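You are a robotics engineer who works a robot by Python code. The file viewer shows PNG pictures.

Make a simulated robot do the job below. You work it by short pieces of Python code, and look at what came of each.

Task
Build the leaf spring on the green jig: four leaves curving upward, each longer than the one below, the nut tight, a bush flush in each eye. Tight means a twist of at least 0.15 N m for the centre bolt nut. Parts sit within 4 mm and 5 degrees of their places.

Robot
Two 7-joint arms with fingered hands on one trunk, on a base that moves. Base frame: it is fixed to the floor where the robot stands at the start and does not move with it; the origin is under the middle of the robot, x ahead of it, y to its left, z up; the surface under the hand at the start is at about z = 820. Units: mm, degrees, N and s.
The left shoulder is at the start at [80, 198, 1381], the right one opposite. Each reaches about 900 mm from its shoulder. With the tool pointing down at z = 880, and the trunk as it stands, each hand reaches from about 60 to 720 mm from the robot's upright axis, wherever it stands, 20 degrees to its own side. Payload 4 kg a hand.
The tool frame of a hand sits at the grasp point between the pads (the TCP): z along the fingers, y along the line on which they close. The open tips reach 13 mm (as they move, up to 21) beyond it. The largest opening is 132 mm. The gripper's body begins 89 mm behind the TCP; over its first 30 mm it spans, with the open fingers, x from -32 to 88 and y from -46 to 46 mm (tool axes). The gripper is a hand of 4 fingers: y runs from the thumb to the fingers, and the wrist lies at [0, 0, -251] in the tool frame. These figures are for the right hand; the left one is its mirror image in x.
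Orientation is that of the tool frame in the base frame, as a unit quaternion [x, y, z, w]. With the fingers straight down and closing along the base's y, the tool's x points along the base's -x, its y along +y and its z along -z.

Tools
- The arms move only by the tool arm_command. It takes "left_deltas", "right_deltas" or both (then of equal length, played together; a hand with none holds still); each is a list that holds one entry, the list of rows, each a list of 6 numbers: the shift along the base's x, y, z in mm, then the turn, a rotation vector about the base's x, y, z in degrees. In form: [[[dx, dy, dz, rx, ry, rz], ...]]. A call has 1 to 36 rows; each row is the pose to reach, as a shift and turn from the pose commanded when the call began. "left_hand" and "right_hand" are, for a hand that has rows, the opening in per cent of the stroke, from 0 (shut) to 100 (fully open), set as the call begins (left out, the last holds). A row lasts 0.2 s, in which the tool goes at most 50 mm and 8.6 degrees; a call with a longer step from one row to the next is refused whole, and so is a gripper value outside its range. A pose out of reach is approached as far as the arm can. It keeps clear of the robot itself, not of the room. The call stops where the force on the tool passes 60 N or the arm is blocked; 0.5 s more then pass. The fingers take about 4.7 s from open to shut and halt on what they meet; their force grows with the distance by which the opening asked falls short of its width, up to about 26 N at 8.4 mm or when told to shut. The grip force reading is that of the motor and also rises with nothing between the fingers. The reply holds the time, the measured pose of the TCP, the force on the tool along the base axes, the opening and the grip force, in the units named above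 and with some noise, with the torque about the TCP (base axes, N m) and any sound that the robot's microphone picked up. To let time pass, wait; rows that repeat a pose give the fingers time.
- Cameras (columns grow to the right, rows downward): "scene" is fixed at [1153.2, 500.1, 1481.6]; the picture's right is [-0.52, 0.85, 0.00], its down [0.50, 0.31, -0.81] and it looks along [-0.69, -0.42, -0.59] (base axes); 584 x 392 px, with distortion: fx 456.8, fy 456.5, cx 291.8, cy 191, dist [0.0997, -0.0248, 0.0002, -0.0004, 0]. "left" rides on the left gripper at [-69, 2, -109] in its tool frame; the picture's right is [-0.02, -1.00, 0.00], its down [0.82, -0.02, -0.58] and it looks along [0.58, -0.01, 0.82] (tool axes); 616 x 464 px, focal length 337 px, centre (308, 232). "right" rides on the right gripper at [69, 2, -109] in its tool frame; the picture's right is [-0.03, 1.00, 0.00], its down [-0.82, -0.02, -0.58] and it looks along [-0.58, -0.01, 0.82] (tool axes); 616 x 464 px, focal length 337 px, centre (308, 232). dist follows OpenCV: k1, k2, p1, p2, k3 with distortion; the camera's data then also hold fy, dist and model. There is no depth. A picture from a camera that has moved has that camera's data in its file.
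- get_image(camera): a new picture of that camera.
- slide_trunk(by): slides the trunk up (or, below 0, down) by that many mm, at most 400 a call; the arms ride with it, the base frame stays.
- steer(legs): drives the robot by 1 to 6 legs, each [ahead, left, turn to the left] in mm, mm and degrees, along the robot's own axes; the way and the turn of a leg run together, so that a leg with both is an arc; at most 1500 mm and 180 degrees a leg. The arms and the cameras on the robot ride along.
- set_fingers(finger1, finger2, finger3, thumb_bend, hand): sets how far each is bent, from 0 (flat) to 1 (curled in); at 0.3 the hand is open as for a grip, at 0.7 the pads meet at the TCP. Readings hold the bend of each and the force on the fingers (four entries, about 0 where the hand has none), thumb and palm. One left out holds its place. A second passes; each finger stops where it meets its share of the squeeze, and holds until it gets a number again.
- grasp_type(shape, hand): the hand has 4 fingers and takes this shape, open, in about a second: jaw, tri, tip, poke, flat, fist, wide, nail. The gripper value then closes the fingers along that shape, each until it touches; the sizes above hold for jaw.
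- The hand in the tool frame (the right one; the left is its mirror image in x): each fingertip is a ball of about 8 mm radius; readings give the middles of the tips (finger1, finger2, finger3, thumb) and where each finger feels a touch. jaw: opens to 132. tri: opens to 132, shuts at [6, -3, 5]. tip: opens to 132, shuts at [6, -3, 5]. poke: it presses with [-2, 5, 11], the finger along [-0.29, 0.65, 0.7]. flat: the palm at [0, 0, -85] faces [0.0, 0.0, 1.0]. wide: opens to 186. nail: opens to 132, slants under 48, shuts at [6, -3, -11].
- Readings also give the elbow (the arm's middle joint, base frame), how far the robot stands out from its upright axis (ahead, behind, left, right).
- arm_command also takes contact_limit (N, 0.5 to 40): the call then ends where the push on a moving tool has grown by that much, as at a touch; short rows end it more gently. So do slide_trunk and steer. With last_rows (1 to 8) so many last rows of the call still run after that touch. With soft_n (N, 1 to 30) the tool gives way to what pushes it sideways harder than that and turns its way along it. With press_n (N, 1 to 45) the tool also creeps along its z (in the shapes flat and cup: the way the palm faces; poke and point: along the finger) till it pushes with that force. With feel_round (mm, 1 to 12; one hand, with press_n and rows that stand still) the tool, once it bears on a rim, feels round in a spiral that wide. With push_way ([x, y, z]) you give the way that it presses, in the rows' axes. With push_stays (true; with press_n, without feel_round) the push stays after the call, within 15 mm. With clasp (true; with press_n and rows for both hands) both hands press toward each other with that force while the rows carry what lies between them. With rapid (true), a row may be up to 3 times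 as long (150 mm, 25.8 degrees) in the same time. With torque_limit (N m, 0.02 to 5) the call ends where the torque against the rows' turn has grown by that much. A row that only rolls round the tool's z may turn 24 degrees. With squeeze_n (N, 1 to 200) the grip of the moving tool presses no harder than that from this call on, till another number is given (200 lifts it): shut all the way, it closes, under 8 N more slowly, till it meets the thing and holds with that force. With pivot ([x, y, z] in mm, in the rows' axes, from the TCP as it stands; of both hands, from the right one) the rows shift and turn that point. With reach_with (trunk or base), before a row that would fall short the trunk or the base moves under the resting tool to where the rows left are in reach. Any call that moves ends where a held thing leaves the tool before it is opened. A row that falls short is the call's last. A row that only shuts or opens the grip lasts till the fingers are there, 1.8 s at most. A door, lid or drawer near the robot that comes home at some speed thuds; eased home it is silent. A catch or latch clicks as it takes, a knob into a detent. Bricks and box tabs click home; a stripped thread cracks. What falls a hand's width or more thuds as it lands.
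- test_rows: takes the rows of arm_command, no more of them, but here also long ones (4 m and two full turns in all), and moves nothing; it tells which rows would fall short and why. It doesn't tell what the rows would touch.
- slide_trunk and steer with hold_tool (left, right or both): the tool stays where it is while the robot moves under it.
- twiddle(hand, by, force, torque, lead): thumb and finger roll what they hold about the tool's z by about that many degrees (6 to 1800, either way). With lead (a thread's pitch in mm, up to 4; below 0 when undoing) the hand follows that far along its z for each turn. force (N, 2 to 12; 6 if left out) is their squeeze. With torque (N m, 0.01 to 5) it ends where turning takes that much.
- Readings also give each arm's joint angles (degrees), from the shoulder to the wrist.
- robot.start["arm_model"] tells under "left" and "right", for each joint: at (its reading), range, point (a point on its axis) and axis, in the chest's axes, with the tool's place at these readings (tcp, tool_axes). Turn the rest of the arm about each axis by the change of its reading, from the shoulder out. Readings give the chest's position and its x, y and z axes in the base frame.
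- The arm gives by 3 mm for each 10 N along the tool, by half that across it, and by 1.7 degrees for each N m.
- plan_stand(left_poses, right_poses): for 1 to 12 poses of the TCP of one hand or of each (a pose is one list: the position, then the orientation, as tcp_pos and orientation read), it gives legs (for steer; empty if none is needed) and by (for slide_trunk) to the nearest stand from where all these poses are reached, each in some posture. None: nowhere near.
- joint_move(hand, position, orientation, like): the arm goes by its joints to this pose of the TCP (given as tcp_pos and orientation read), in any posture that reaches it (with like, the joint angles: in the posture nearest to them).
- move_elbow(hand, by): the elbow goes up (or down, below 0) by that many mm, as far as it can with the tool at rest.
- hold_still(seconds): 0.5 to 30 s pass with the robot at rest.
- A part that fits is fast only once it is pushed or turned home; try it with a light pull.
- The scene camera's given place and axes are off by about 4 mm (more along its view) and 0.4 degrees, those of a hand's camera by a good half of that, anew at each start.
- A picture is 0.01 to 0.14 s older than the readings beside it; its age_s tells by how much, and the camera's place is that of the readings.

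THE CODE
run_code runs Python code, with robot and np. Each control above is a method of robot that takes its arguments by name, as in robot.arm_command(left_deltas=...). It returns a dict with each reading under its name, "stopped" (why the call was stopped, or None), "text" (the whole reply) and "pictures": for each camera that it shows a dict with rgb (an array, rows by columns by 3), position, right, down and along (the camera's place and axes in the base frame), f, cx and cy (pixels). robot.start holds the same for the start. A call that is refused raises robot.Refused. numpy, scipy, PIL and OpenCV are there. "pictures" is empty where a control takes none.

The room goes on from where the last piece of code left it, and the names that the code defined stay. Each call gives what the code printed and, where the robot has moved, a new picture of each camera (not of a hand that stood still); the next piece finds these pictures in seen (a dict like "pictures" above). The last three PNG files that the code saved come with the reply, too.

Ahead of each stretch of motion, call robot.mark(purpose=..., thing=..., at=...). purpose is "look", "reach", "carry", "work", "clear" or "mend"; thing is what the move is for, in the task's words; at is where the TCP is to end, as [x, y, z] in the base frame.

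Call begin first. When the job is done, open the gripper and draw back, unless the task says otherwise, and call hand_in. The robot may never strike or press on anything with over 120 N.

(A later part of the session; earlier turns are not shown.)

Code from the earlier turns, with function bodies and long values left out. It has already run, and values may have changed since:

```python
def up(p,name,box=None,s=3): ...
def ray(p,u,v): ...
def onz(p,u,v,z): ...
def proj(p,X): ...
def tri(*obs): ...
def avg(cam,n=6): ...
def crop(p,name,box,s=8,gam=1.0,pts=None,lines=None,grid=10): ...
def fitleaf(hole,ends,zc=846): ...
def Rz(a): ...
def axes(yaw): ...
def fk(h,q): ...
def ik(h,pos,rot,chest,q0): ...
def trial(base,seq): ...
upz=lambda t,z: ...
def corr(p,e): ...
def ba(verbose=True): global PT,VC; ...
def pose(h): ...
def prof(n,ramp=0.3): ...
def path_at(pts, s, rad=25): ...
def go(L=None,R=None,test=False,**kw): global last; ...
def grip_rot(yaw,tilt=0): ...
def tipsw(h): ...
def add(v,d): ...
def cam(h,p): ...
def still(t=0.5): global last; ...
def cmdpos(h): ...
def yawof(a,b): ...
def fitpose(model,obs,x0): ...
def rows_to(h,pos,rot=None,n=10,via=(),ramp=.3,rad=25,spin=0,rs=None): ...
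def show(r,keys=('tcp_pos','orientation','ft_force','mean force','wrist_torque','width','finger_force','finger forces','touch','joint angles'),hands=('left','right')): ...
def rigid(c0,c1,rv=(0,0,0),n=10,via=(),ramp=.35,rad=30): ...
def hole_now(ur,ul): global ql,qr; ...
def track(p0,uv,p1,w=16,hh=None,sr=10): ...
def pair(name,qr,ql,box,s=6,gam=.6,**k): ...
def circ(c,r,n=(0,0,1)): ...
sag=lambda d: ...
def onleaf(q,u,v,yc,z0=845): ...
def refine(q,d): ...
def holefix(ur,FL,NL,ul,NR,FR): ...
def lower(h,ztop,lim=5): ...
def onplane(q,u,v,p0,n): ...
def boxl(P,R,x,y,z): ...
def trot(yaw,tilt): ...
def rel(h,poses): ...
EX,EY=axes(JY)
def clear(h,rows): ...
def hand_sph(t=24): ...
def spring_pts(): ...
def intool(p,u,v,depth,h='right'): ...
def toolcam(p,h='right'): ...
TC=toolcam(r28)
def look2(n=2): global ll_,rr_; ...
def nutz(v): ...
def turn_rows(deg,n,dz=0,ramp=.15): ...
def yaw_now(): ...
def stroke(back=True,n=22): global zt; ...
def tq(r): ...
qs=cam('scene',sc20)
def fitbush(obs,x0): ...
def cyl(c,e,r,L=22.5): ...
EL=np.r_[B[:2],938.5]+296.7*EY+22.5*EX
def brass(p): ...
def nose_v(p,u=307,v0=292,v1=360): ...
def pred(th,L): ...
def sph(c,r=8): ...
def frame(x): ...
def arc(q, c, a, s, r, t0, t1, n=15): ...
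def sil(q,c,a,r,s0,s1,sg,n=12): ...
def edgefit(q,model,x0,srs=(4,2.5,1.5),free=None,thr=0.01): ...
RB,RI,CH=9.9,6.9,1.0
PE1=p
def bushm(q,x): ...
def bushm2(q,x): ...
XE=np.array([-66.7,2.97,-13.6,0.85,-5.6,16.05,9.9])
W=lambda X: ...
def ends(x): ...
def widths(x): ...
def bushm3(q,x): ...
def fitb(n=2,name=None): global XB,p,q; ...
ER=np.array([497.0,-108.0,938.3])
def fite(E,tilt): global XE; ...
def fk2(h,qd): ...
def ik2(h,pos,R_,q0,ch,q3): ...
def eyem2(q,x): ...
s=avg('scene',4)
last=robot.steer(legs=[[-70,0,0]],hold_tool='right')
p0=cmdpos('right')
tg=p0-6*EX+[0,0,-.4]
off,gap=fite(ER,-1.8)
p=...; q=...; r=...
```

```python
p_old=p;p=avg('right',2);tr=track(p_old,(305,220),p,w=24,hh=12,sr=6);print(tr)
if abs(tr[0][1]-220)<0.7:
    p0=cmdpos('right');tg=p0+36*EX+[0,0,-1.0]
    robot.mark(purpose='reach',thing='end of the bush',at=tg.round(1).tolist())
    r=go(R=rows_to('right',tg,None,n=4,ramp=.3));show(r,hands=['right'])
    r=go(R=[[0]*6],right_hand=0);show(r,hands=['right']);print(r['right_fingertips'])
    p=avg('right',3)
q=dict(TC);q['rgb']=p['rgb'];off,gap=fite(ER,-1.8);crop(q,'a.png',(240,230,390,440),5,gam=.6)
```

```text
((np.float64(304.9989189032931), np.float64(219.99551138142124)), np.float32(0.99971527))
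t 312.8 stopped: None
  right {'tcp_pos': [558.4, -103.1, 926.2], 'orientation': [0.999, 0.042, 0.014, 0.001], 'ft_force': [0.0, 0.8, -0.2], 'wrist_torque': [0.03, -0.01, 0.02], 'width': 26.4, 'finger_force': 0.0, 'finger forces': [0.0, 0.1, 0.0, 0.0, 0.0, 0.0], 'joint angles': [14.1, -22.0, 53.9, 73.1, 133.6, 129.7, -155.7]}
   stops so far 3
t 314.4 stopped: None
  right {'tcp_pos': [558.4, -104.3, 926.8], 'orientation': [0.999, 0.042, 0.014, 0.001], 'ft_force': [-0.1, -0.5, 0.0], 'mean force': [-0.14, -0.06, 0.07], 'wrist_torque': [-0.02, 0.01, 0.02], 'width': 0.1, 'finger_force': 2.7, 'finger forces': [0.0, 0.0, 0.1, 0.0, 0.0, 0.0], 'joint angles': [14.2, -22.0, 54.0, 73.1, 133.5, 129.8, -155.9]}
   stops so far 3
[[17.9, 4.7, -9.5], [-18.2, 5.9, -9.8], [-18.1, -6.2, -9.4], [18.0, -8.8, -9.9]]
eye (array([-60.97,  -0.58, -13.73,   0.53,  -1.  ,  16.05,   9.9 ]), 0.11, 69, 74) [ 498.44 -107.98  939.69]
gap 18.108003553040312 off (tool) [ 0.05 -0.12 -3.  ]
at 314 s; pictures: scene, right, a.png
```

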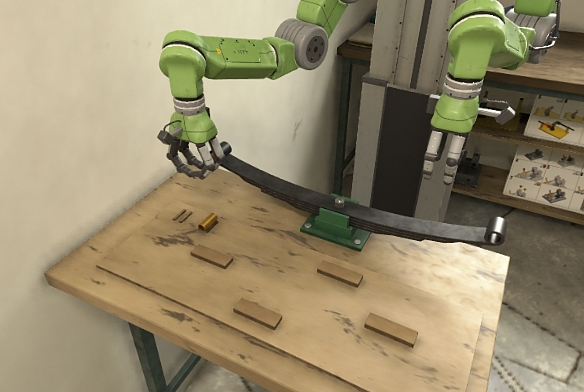

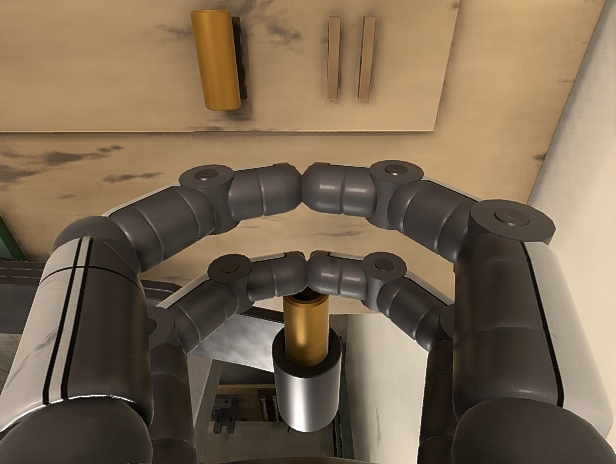

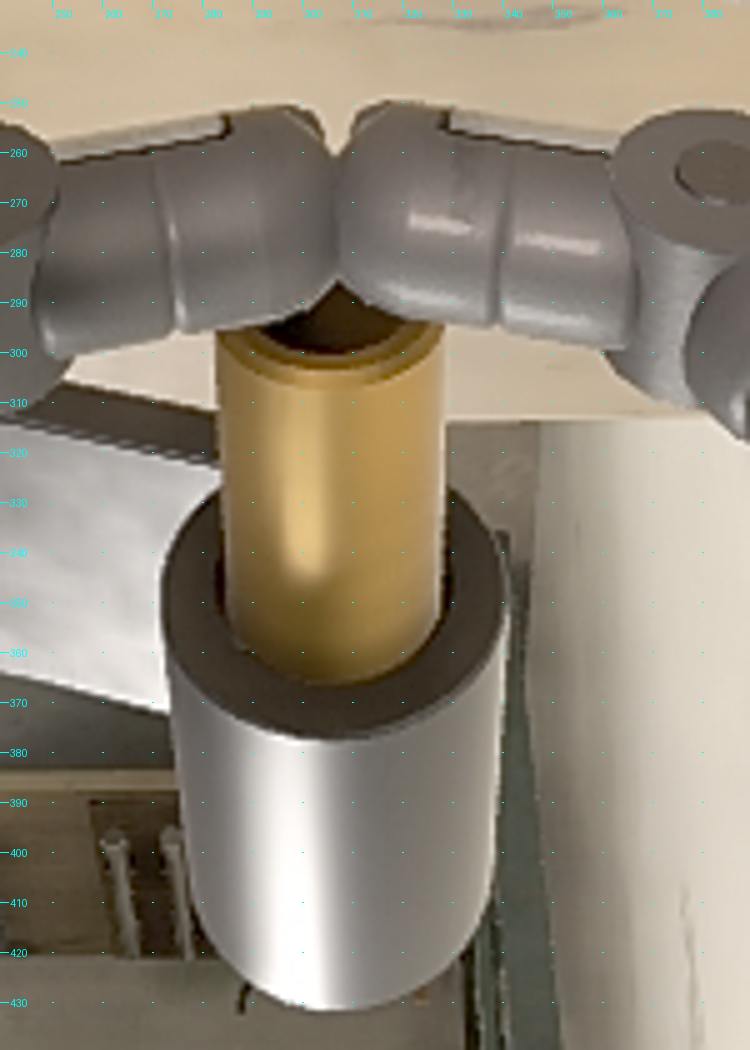

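```python
p0=cmdpos('right');tg=p0-33*EX+[0,0,2.8]+0.4*EY
robot.mark(purpose='work',thing='bush',at=(tg-4*EX).round(1).tolist())
r=go(R=rows_to('right',tg,None,n=10,ramp=.3,via=[p0-16*EX+[0,0,2.3]+.3*EY],rad=6),contact_limit=10);show(r,hands=['right']);print(cmdpos('right'),tg,r['right_fingertips'])
p=avg('right',3);q=dict(TC);q['rgb']=p['rgb'];off,gap=fite(ER,-1.8);crop(q,'a.png',(240,230,390,440),5,gam=.6)
```

```text
t 316.7 stopped: None
  right {'tcp_pos': [526.0, -106.8, 928.9], 'orientation': [0.999, 0.042, 0.016, 0.001], 'ft_force': [1.1, -1.1, 0.3], 'wrist_torque': [-0.02, 0.0, 0.01], 'width': 0.1, 'finger_force': 3.4, 'finger forces': [0.1, 0.0, 0.1, 0.1, 0.1, 0.0], 'joint angles': [15.9, -29.4, 56.5, 78.7, 132.8, 131.1, -158.3]}
   stops so far 3
[ 526.19 -105.49  929.82] [ 526.69 -105.72  930.46] [[18.4, 5.0, -11.4], [-18.4, 5.5, -11.0], [-17.3, -6.8, -11.4], [18.9, -7.5, -11.3]]
eye (array([-29.1 ,   0.94,  -8.39,   0.67,  -1.72,  16.05,   9.9 ]), 0.2, 64, 74) [ 497.02 -108.86  937.28]
gap -13.887842342643154 off (tool) [-0.06  1.07  1.61]
at 317 s; pictures: scene, right, a.png
```

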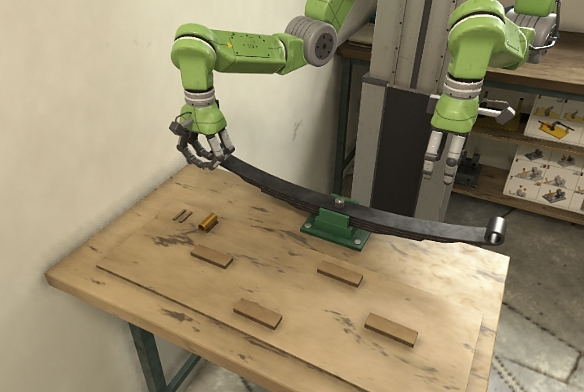

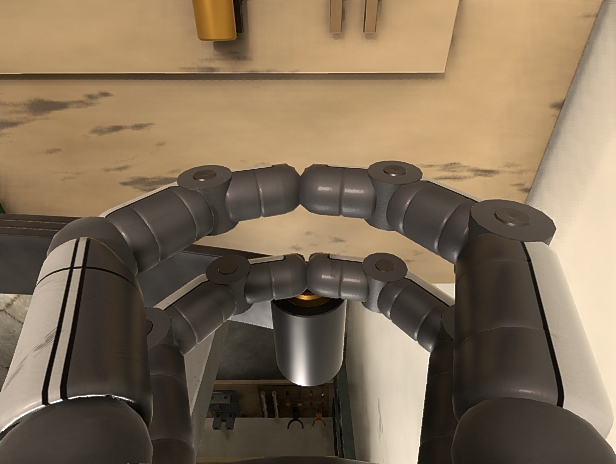

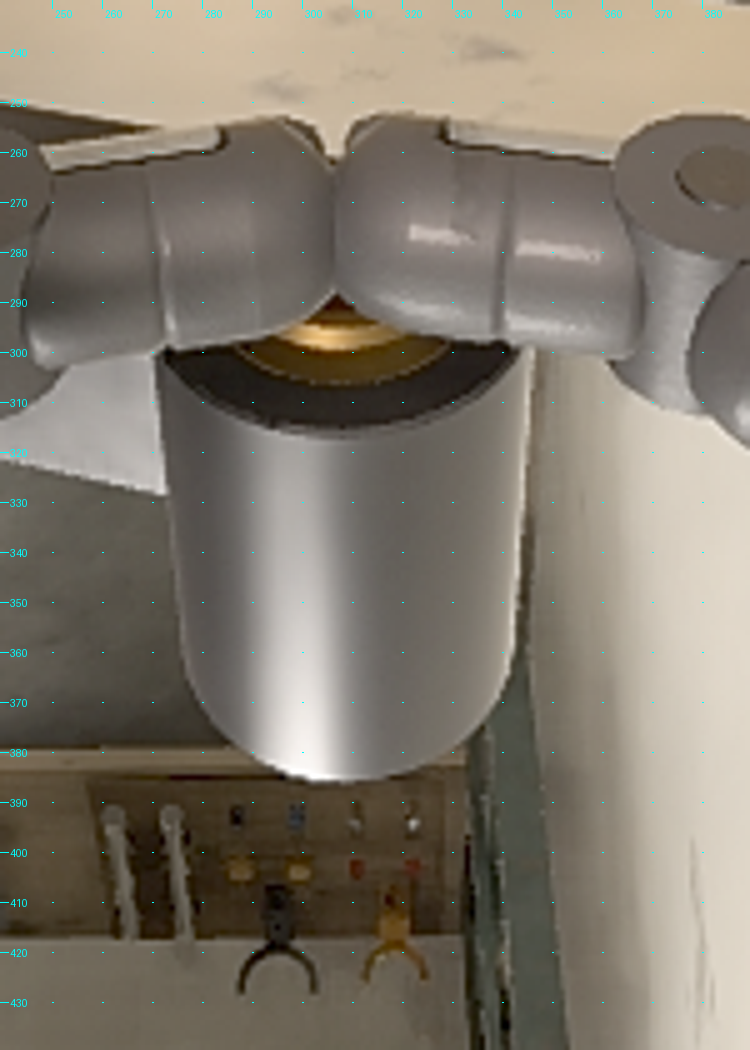

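```python
def prot(s0,name=None,span=30):
    c,a=frame(XE)
    def m(q,x): return [arc(q,c,a,x[0],RB-CH,-span,span,20),arc(q,c,a,x[0]-CH,RB,-span,span,20)] if s0>1.8 else [arc(q,c,a,x[0],RB-CH,-span,span,20),arc(q,c,a,x[0],6.6,-span,span,20)]
    res=edgefit(q,m,[s0],srs=(1.8,1.2))
    if name: crop(q,name,(260,265,355,335),11,gam=.6,lines=m(q,res[0])+[arc(q,c,a,0,16.05,-70,70),arc(q,c,a,0,10.9,-70,70)])
    return res
res=prot(4.2);print(res);d=res[0][0]
p0=cmdpos('right');tg=p0-(d-.2)*EX+[0,0,-.5]
r=go(R=rows_to('right',tg,None,n=4,ramp=.3),contact_limit=10);show(r,hands=['right'])
p=avg('right',4);q=dict(TC);q['rgb']=p['rgb'];off,gap=fite(ER,-1.8);print(prot(0.5,'a.png'));crop(q,'b.png',(260,265,355,335),11,gam=.6)
```

```text
(array([3.12]), 0.23, 38, 40)
t 317.8 stopped: None
  right {'tcp_pos': [523.6, -106.0, 929.7], 'orientation': [0.999, 0.042, 0.016, 0.0], 'ft_force': [-0.8, 0.0, 0.6], 'wrist_torque': [-0.03, -0.02, 0.01], 'width': 0.1, 'finger_force': 2.8, 'finger forces': [0.0, 0.0, 0.0, 0.0, 0.0, 0.0], 'joint angles': [16.1, -29.8, 56.6, 79.0, 132.8, 131.1, -158.6]}
   stops so far 3
eye (array([-27.2 ,   0.15,  -8.15,   0.58,  -1.9 ,  16.05,   9.9 ]), 0.14, 69, 74) [ 495.95 -108.11  936.65]
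gap -15.792376226058952 off (tool) [-0.06  0.29  1.74]
(array([0.85]), 0.45, 32, 40)
at 318 s; pictures: scene, a.png, b.png
```

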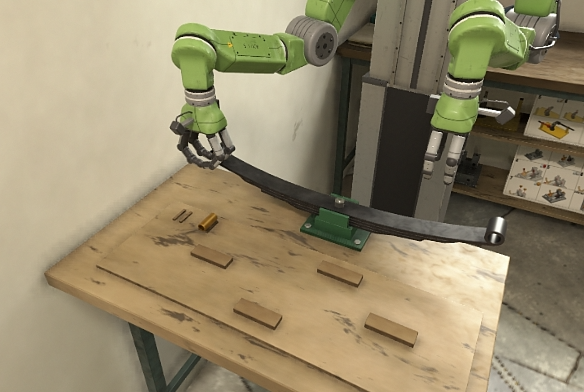

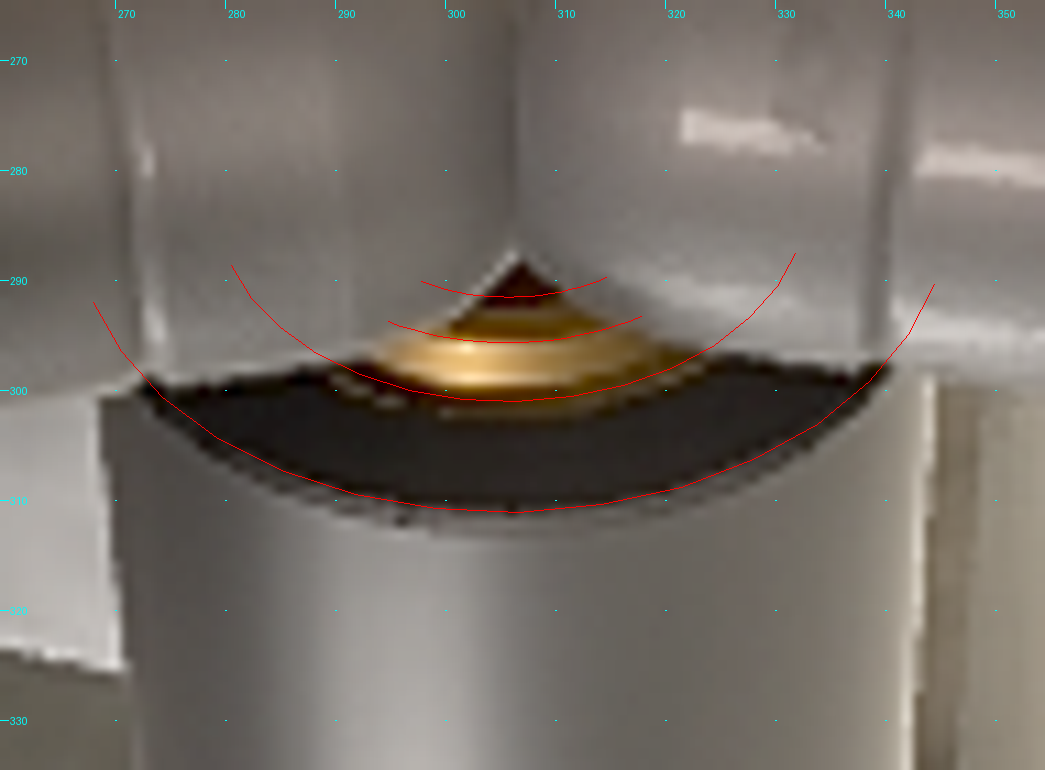

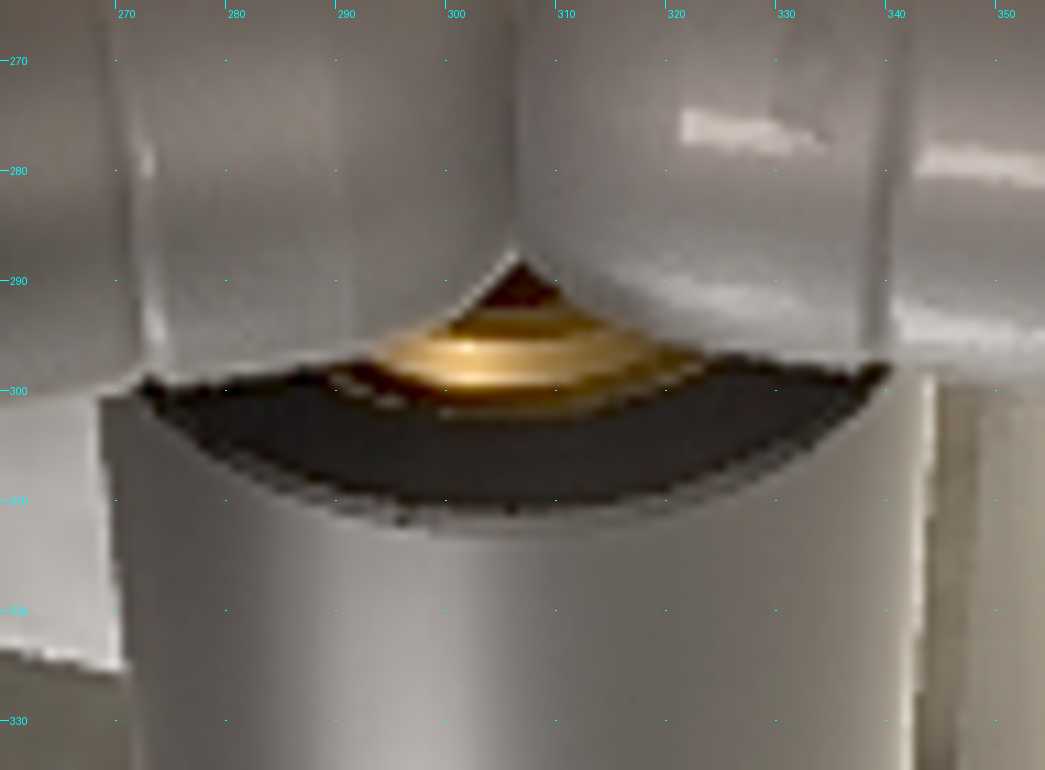

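```python
r=go(R=[[*(-.6*EX),0,0,0],[*(-1.0*EX),0,0,0],[*(-1.0*EX),0,0,0]]);show(r,hands=['right'])
p=avg('right',4);q=dict(TC);q['rgb']=p['rgb'];off,gap=fite(ER,-1.8);print(prot(0.1));crop(q,'b.png',(260,265,355,335),11,gam=.6)
# planning for the left hand and the second bush (no motion)
print(last['left_tcp_pos'],last['left_joint angles'],last['chest position'])
RL=pose('left')[1]
for poses in ([([400,420,1030],RL),([380,520,1040],Rz(20)*RL),([300,640,1040],Rz(50)*RL)],
              [([400,420,1030],RL),([380,520,1040],RL),([300,640,1040],RL)],
              [([380,450,1000],RL),([330,560,1000],RL),([250,650,1000],RL)]):
    print(go(L=rel('left',poses),test=True))
```

```text
t 318.7 stopped: None
  right {'tcp_pos': [523.5, -107.1, 929.2], 'orientation': [0.999, 0.042, 0.016, 0.0], 'ft_force': [-0.4, -0.3, -0.3], 'wrist_torque': [0.0, 0.01, 0.0], 'width': 0.1, 'finger_force': 3.0, 'finger forces': [0.1, 0.0, 0.1, 0.0, 0.1, 0.0], 'joint angles': [16.3, -30.1, 56.7, 79.1, 132.7, 131.2, -158.7]}
   stops so far 3
eye (array([-26.33,  -0.17,  -8.04,   0.76,  -1.78,  16.05,   9.9 ]), 0.18, 64, 74) [ 495.79 -107.71  936.57]
gap -16.65546612990174 off (tool) [-0.06 -0.1   1.86]
(array([0.23]), 0.24, 27, 40)
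[367.4, 355.9, 997.9] [-8.1, -63.8, 59.3, 116.8, 59.4, -147.0, -107.9] [121.6, 183.1, 1411.9]
left hand would fall short: row 1, 2, 3 (row 1: the arm would meet the robot's body; short by 27.0 mm and 0.0 degrees; another posture of the arm reaches the last pose; with reach_with the robot looks for a place from which the rows are in reach)
left fingertips at the last pose, as now bent (base frame): [[265.0, 621.0, 1035.0], [294.0, 600.0, 1035.0], [335.0, 658.0, 1035.0], [305.0, 680.0, 1035.0]]
left hand would fall short: row 1, 2, 3 (row 1: the arm would meet the robot's body; short by 27.0 mm and 0.0 degrees; another posture of the arm reaches the last pose; with reach_with the robot looks for a place from which the rows are in reach)
left fingertips at the last pose, as now bent (base frame): [[263.0, 655.0, 1035.0], [266.0, 619.0, 1035.0], [336.0, 625.0, 1035.0], [333.0, 662.0, 1035.0]]
left hand would fall short: row 1, 2, 3 (row 1: the arm would meet the robot's body; short by 55.0 mm and 0.0 degrees; another posture of the arm reaches the last pose; with reach_with the robot looks for a place from which the rows are in reach)
left fingertips at the last pose, as now bent (base frame): [[213.0, 665.0, 995.0], [216.0, 629.0, 995.0], [286.0, 635.0, 995.0], [283.0, 672.0, 995.0]]
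at 319 s; pictures: scene, b.png
```

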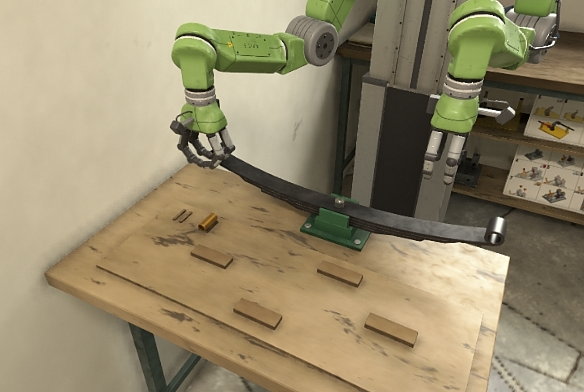

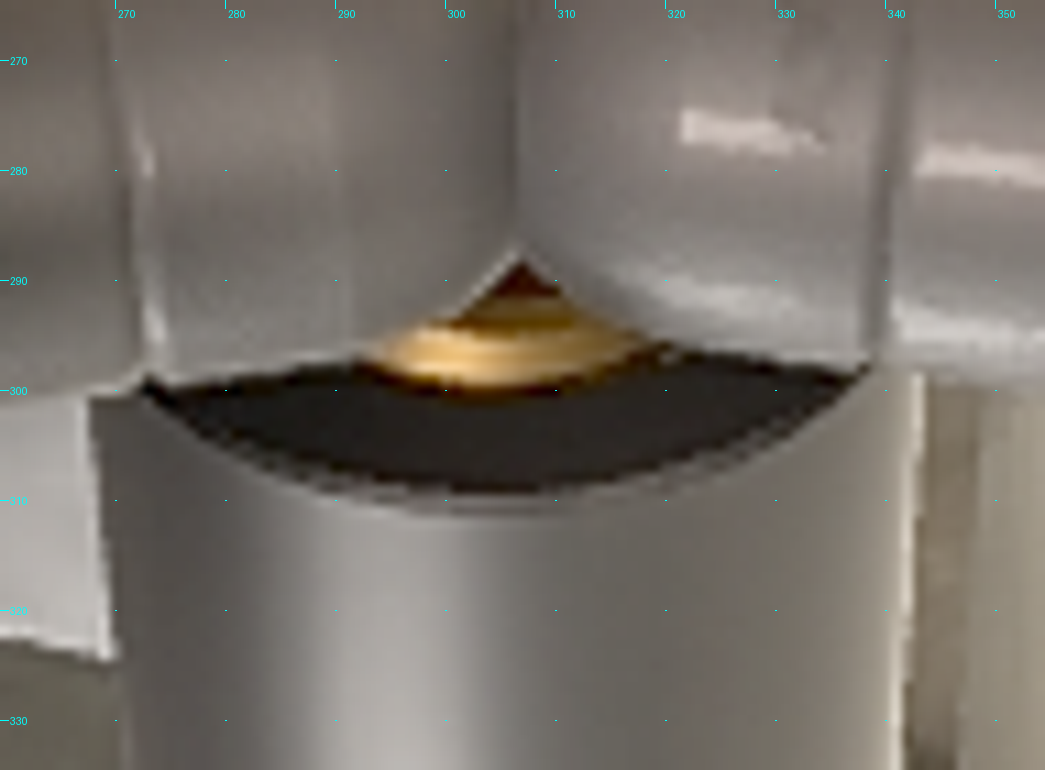

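```python
pc=cam('right',PE1)
e1=onz(pc,228,37,849);e2=onz(pc,236,128,849);print(e1,e2)
c0=(e1+e2)/2
def bm(q,x):
    c,a=frame(x);o=[arc(q,c,a,-22.5+CH,RB,-70,70,16),arc(q,c,a,22.5,RB-CH,-70,70,16)]
    for sg in(1,-1): o+=[sil(q,c,a,RB,-20,20,sg,16)]
    return o
res=edgefit(pc,bm,[c0[0],c0[1],839.3,4.8,0],free=[0,1,3]);print(res);BU2=res[0][:3]
crop(pc,'a.png',(190,20,290,150),6,lines=bm(pc,res[0]))
Ru=trot(4.8,0);G2=BU2-Ru.apply([-20,0.4,-10.4]);print(G2)
RT=trot(5.0,-1.8)
for park,yw in (([380,690,1010],0),([330,700,1010],0),([330,700,1010],40)):
    Lp=[([450,365,1005],RL),([530,420,1010],RL),([510,560,1010],Rz(yw/2)*RL),(park,Rz(yw)*RL)]
    Lp+=[Lp[-1]]*6
    Rp=[([560,-104,930],RT),([600,-70,900],Ru),(G2+[0,0,22],Ru),(G2,Ru),(G2+[0,0,60],Ru),([590,150,945],Ru),([560,350,940],Ru),(EL+90*EX-[0,0,9],RT),(EL+62*EX-[0,0,9],RT),(EL+24*EX-[0,0,9],RT)]
    print(park,yw,go(L=rel('left',Lp),R=rel('right',Rp),test=True))
print(proj(qs,[[330,700,1010],[380,690,1010],[380,780,1120]]))
```

```text
[620.36 -54.18 849.  ] [575.64 -56.6  849.  ]
(array([598.05, -53.37, 839.3 ,   3.65,   0.  ]), 0.26, 58, 64)
[617.94 -51.3  828.9 ]
[380, 690, 1010] 0 every row is in reach
left fingertips at the last pose, as now bent (base frame): [[343.0, 705.0, 1005.0], [346.0, 669.0, 1005.0], [416.0, 675.0, 1005.0], [413.0, 712.0, 1005.0]]
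right fingertips at the last pose, as now bent (base frame): [[491.0, 482.0, 941.0], [456.0, 478.0, 940.0], [455.0, 491.0, 940.0], [490.0, 495.0, 941.0]]
[330, 700, 1010] 0 every row is in reach
left fingertips at the last pose, as now bent (base frame): [[293.0, 715.0, 1005.0], [296.0, 679.0, 1005.0], [366.0, 685.0, 1005.0], [363.0, 722.0, 1005.0]]
right fingertips at the last pose, as now bent (base frame): [[491.0, 482.0, 941.0], [456.0, 478.0, 940.0], [455.0, 491.0, 940.0], [490.0, 495.0, 941.0]]
[330, 700, 1010] 40 every row is in reach
left fingertips at the last pose, as now bent (base frame): [[292.0, 688.0, 1005.0], [317.0, 662.0, 1005.0], [368.0, 712.0, 1005.0], [342.0, 738.0, 1005.0]]
right fingertips at the last pose, as now bent (base frame): [[491.0, 482.0, 941.0], [456.0, 478.0, 940.0], [455.0, 491.0, 940.0], [490.0, 495.0, 941.0]]
[[671.37 210.73]
 [663.59 225.97]
 [795.69 185.36]]
at 319 s; pictures: scene, a.png
```

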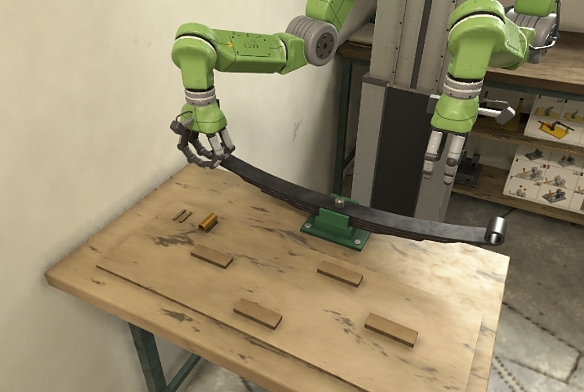

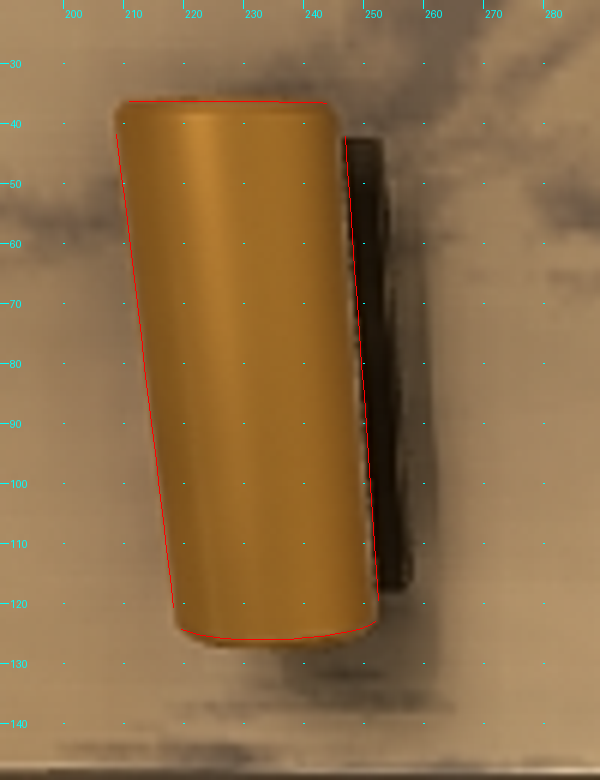

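```python
T_=np.array([[380,690,1010],[380,780,1010],[380,690,830]]);c_=[]
pics={k:v for k,v in globals().items() if isinstance(v,dict) and 'rgb' in v and 'position' in v and v['position'][2]>500}
pics.update({'st_'+k:v for k,v in robot.start['pictures'].items()})
for k,v in pics.items():
    v={**v,**{a:np.array(v[a]) for a in('position','right','down','along')}}
    uv=proj(v,T_);fr=(T_-v['position'])@v['along']>0
    ins=fr&(uv[:,0]>0)&(uv[:,0]<v['rgb'].shape[1])&(uv[:,1]>0)&(uv[:,1]<v['rgb'].shape[0])
    if ins.any(): print(k,ins,np.round(v['position']),uv.round().tolist());c_.append((ins.sum(),k,v))
c_.sort(key=lambda t:-t[0])
for (n_,k,v),nm in zip(c_[:2],('a.png','b.png')): crop(v,nm,(0,0,616,464),1.6,gam=.7,pts=T_,grid=0)
```

```text
l1 [False False  True] [ 656.  486. 1095.] [[-6.0, 487.0], [-142.0, 486.0], [118.0, 293.0]]
r2 [False False  True] [ 656.  238. 1050.] [[619.0, 630.0], [572.0, 642.0], [515.0, 418.0]]
at 319 s; pictures: a.png, b.png
```

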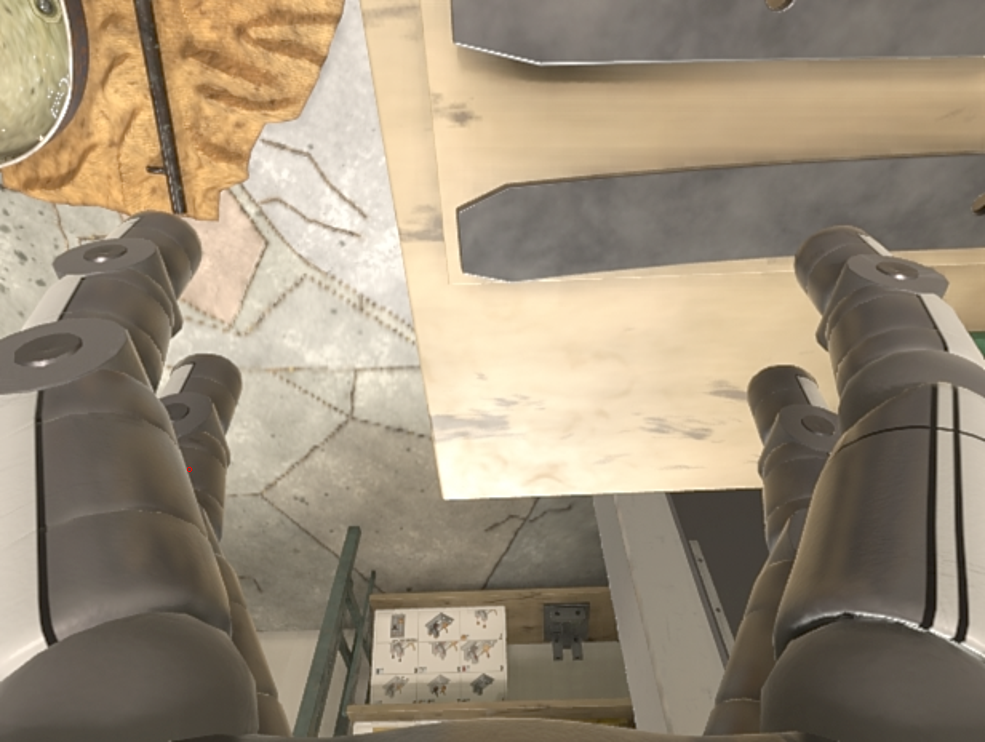

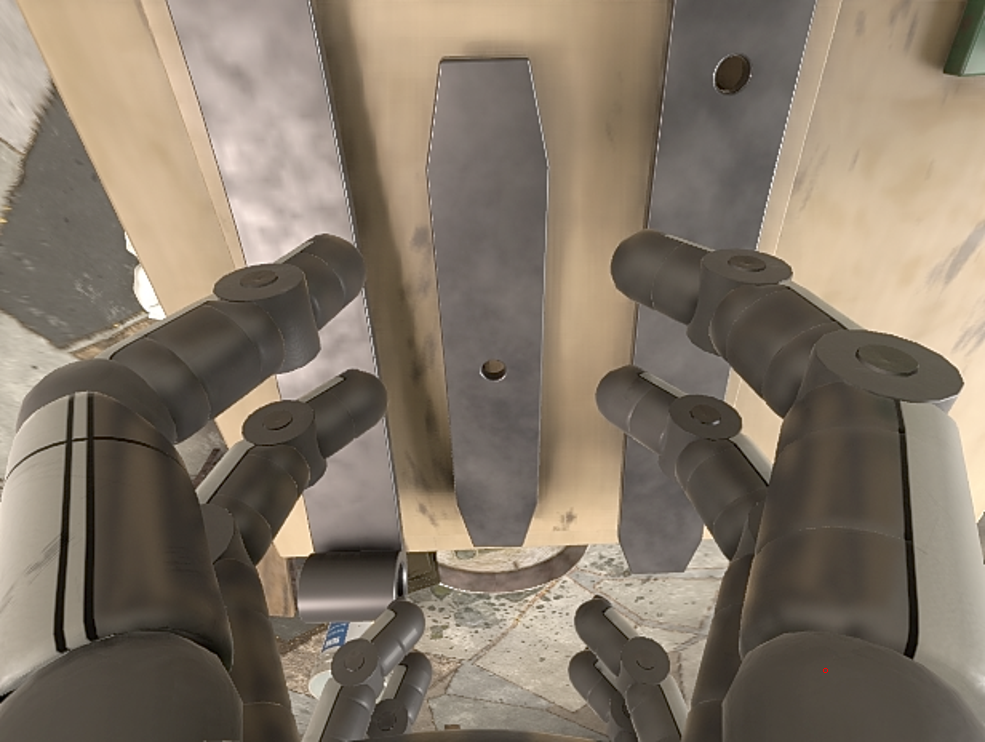

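```python
Ru=trot(4.2,0);G2=BU2-Ru.apply([-20,0.4,-10.4])
robot.mark(purpose='reach',thing='second bush',at=G2.round(1).tolist())
n=16
p0=cmdpos('right')
Rr=rows_to('right',G2+[0,0,23],Ru,n,via=[p0+40*EX,G2+[-3,-3,55]],rad=22)
Lr=rows_to('left',[380,690,1010],None,n,via=[[535,385,1010],[510,570,1010]],rad=70)
t=go(L=Lr,R=Rr,test=True);print(t[:200],clear('right',Rr),clear('left',Lr),np.linalg.norm(np.diff(Lr[:,:3],axis=0),axis=1).max())
if t.startswith('every'):
    r=go(L=Lr,R=Rr,right_hand=21.5);show(r)
    p=avg('right',5);q=dict(TC);q['rgb']=p['rgb']
    pp=pose('right')[0];z0=pp[2]-839.6
    res=edgefit(q,bushm3,[-20,.4,z0,0,0,6.6],srs=(6,4,2.5,1.5));print(res,pp,cmdpos('right'),pp+pose('right')[1].apply(res[0][:3]));XB=res[0]
    crop(q,'a.png',(200,150,420,360),5,gam=.7,lines=bushm3(q,XB))
    s=avg('scene',6);crop(s,'b.png',(195,130,255,175),16,gam=.7)
```

```text
every row is in reach
left fingertips at the last pose, as now bent (base frame): [[343.0, 705.0, 1005.0], [346.0, 669.0, 1005.0], [416.0, 675.0, 1005.0], [413.0, 712.0, 1005.0]]
right fingertips at t [ 2.  5. 12. 22. 34. 46. 55. 63. 69. 74. 78. 79. 79. 79. 79. 79.] [ 86.  85.  86.  87.  85.  78.  65.  62.  61.  76. 101. 129. 151. 167. 177. 180.] 44.879005491910284
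t 323.0 stopped: None
  left {'tcp_pos': [380.1, 689.3, 1008.7], 'orientation': [0.736, -0.677, 0.001, 0.001], 'ft_force': [0.1, 0.1, -1.5], 'wrist_torque': [-0.01, 0.03, 0.01], 'width': 54.5, 'finger_force': 0.1, 'finger forces': [0.1, 0.1, 0.0, 0.1, 0.1, 0.0], 'joint angles': [60.1, -23.0, 62.2, 78.1, 71.6, -161.0, -163.9]}
  right {'tcp_pos': [618.3, -51.0, 851.5], 'orientation': [0.999, 0.038, 0.0, 0.001], 'ft_force': [0.5, 0.4, 0.3], 'wrist_torque': [-0.02, 0.02, 0.01], 'width': 28.8, 'finger_force': 0.0, 'finger forces': [0.1, 0.0, 0.1, 0.0, 0.0, 0.0], 'joint angles': [5.0, -3.1, 35.4, 60.5, 142.6, 113.4, -136.6]}
   stops so far 3
(array([-22.05,   2.46,  12.36,   0.62,  -4.38,   8.63]), 0.38, 116, 124) [618.3 -51.  851.5] [618.28 -51.35 852.42] [596.5  -55.15 839.14]
at 323 s; pictures: scene, right, left, a.png, b.png
```

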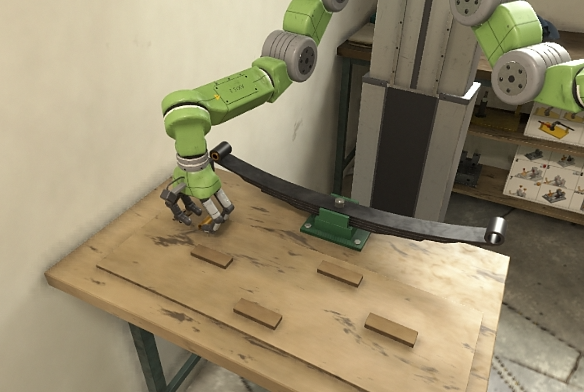

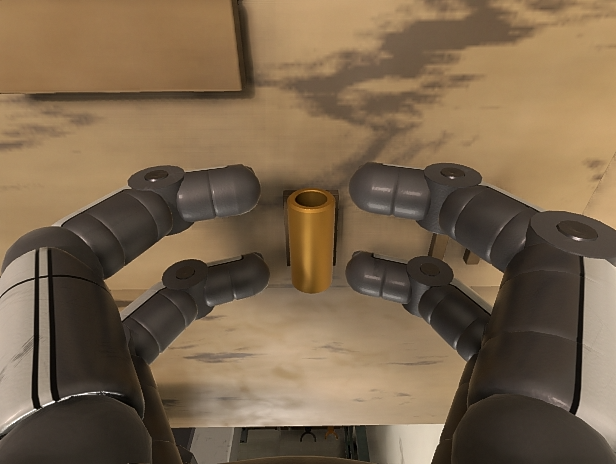

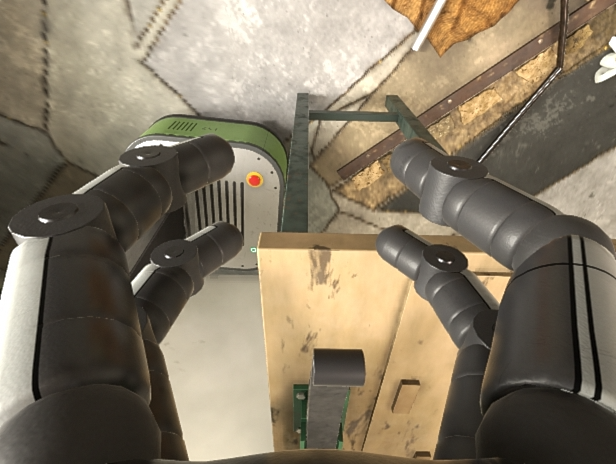

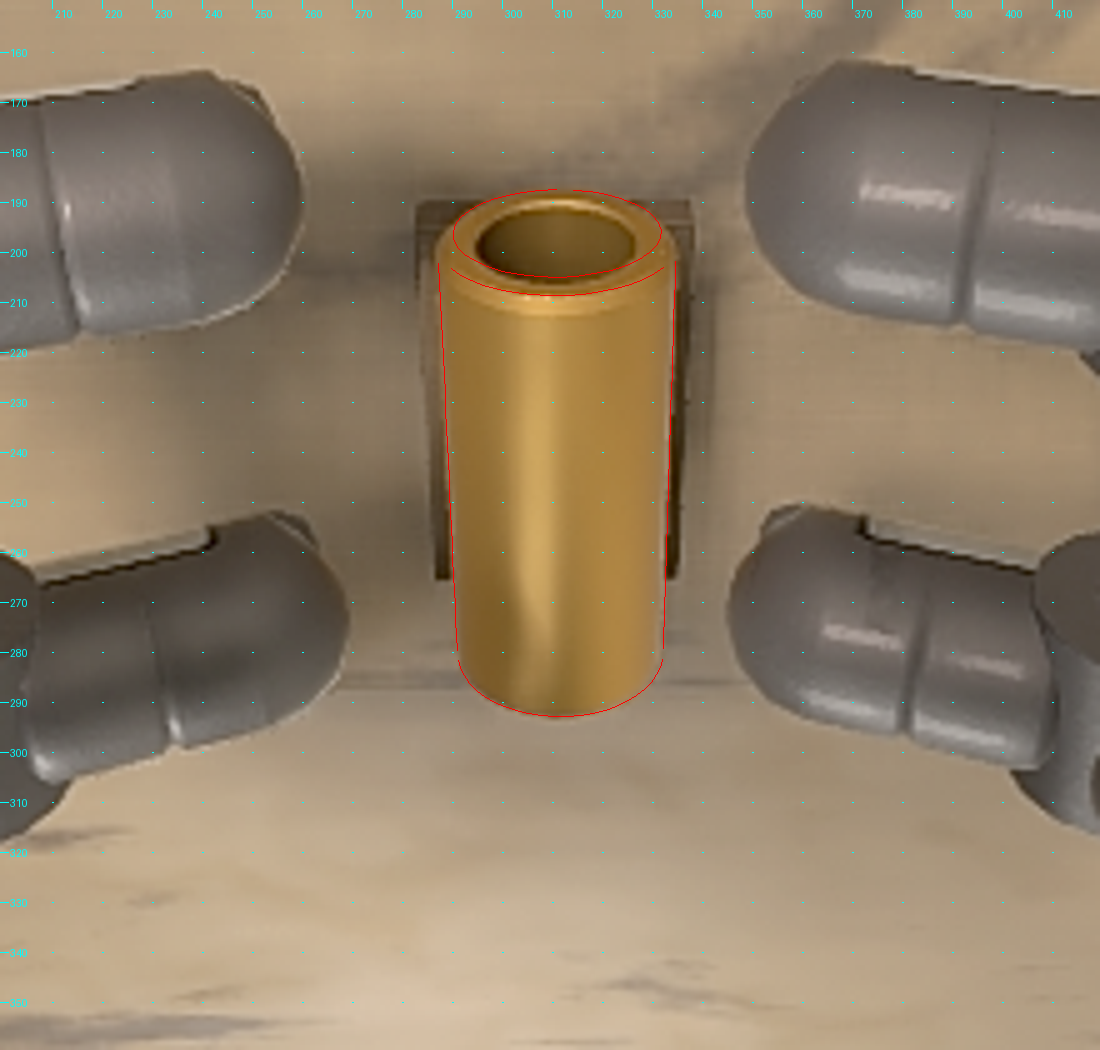

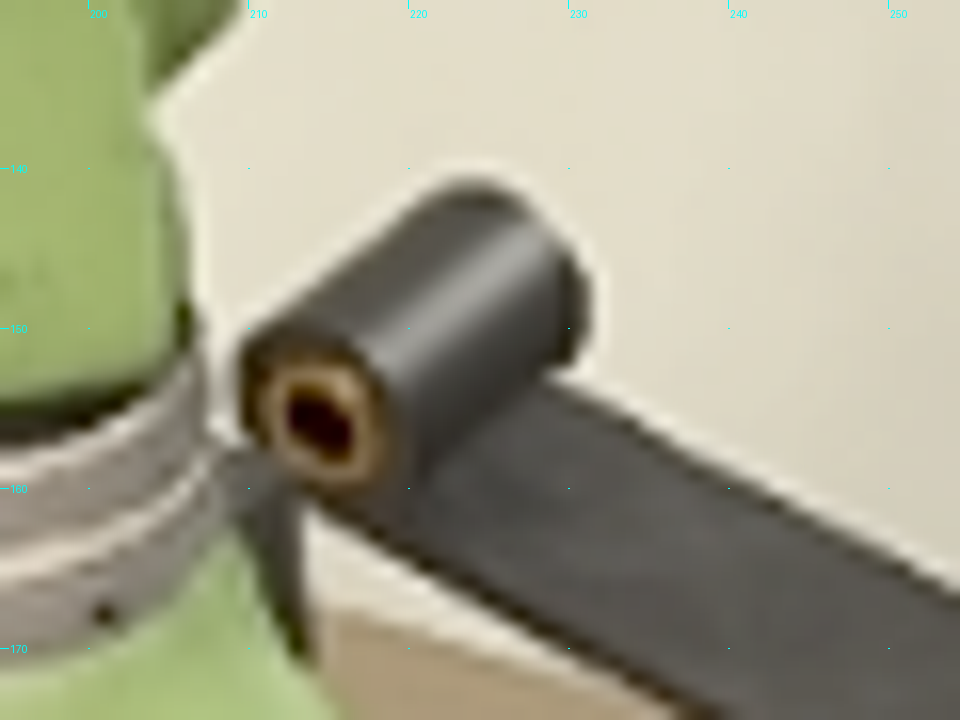

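```python
res=edgefit(q,bushm3,[-22.3,2.4,11.5,0.6,-1,6.62],free=[0,1,2,3,4],srs=(2.5,2,1.5));print(res);XB=res[0]
if res[1]<0.3 and abs(XB[4]+1)<1.5:
    d=pose('right')[1].apply(XB[:3]-[-19.8,0.5,-10.6]);print(d)
    tg=cmdpos('right')+d;tg[2]=np.clip(tg[2],829,830.5);print(tg)
    r=go(R=rows_to('right',tg,None,n=6,ramp=.4),contact_limit=4);show(r,hands=['right'])
    p=avg('right',5);q=dict(TC);q['rgb']=p['rgb']
    x0=onz(TC,307,nose_v(p,v0=280),-10.6-9.3)[0]+22
    res=edgefit(q,bushm3,[x0,.5,-10.6,0.6,-1,6.62],free=[0,1,2,3,4]);print(res);XB=res[0]
crop(q,'a.png',(200,150,420,360),5,gam=.7,lines=bushm3(q,XB))
```

```text
(array([-22.39,   2.41,  12.01,   0.53,  -0.96,   6.62]), 0.2, 122, 124)
[ -2.44  -2.15 -22.6 ]
[615.84 -53.5  829.82]
t 324.7 stopped: None
  right {'tcp_pos': [617.2, -52.6, 830.2], 'orientation': [0.999, 0.038, 0.0, 0.001], 'ft_force': [0.3, -0.1, -0.3], 'wrist_torque': [-0.01, 0.0, -0.01], 'width': 28.8, 'finger_force': 0.1, 'finger forces': [0.1, 0.0, 0.1, 0.1, 0.0, 0.0], 'joint angles': [5.3, -1.7, 32.1, 58.9, 145.2, 108.4, -134.4]}
   stops so far 3
(array([-20.01,   0.43, -11.3 ,   0.62,  -0.59,   6.62]), 0.21, 121, 124)
at 325 s; pictures: scene, right, a.png
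```

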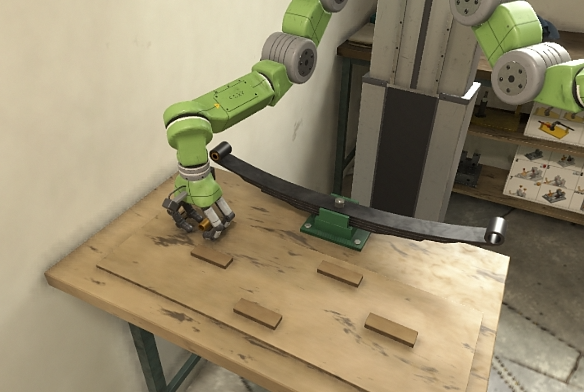

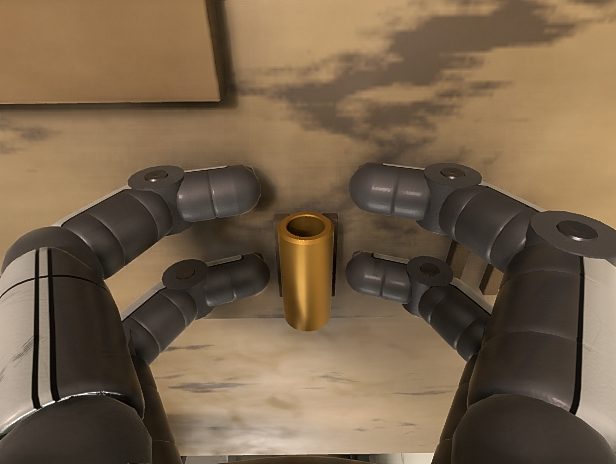

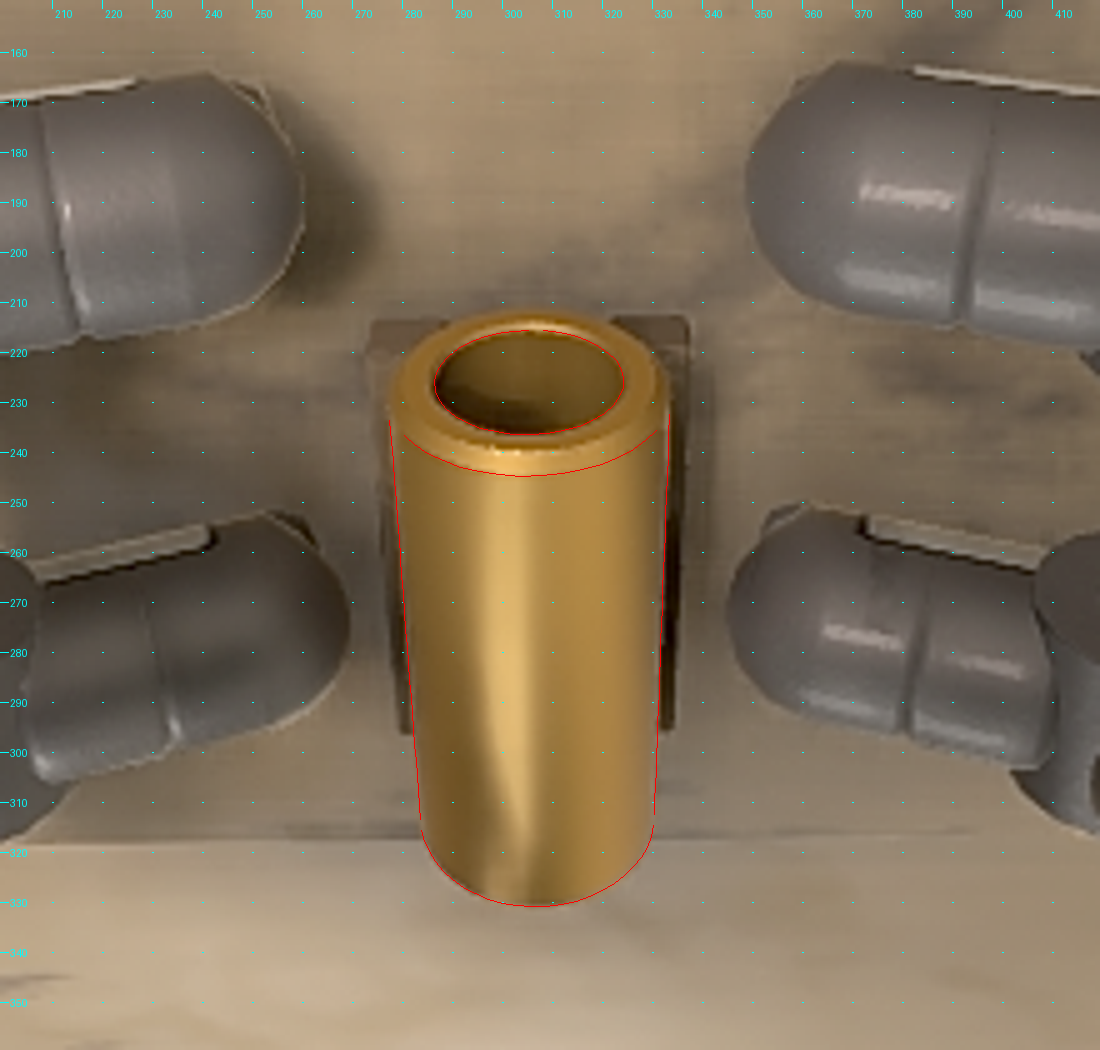

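```python
r=go(R=[[0]*6],right_hand=0,squeeze_n=14);show(r,hands=['right'])
if min(r['right_finger forces'][1:3])>1.8:
    robot.mark(purpose='carry',thing='second bush',at=(EL+27*EX-[0,0,10]).round(1).tolist())
    p0=cmdpos('right')
    r=go(R=rows_to('right',p0+[0,0,14],n=4));show(r,hands=['right']);print(r['right_fingertips'])
    XB=np.array([-20,.2,-9.8,.7,-2,6.62]);fitb(1);fitb(1,'a.png')
```

```text
t 329.9 stopped: None
  right {'tcp_pos': [617.1, -52.9, 830.0], 'orientation': [0.999, 0.038, 0.0, 0.001], 'ft_force': [0.2, -0.4, -1.1], 'mean force': [0.05, -0.57, -0.32], 'wrist_torque': [0.01, -0.01, -0.01], 'width': 6.4, 'finger_force': 3.1, 'finger forces': [0.1, 3.4, 2.7, 0.0, 0.0, 0.0], 'touch': [None, [-16.5, 10.9, -3.8], [-19.6, -11.7, -4.0], None], 'joint angles': [5.3, -1.7, 32.1, 59.0, 145.2, 108.4, -134.4]}
   stops so far 3
t 332.0 stopped: None
  right {'tcp_pos': [616.7, -54.2, 842.8], 'orientation': [0.999, 0.038, 0.0, 0.002], 'ft_force': [0.3, -0.5, -0.6], 'wrist_torque': [-0.01, 0.01, 0.0], 'width': 6.3, 'finger_force': 2.2, 'finger forces': [0.1, 2.4, 2.3, 0.1, 0.0, 0.1], 'touch': [None, [-18.2, 9.2, -10.9], [-18.2, -10.0, -10.7], None], 'joint angles': [5.4, -2.9, 34.3, 60.2, 143.6, 111.4, -136.0]}
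   stops so far 3
[[18.0, 3.1, -10.9], [-17.9, 15.6, -11.1], [-18.1, -16.9, -11.1], [18.7, -8.8, -10.6]]
bush (array([-19.72,  -0.15, -10.4 ,   0.46,  -3.02,   6.62]), 0.2, 100, 104) nose [-42.19  -0.33 -11.58]
bush (array([-20.98,  -0.19, -10.2 ,   0.62,   0.05,   6.62]), 0.19, 95, 104) nose [-43.48  -0.43 -10.18]
at 332 s; pictures: scene, right, a.png
```

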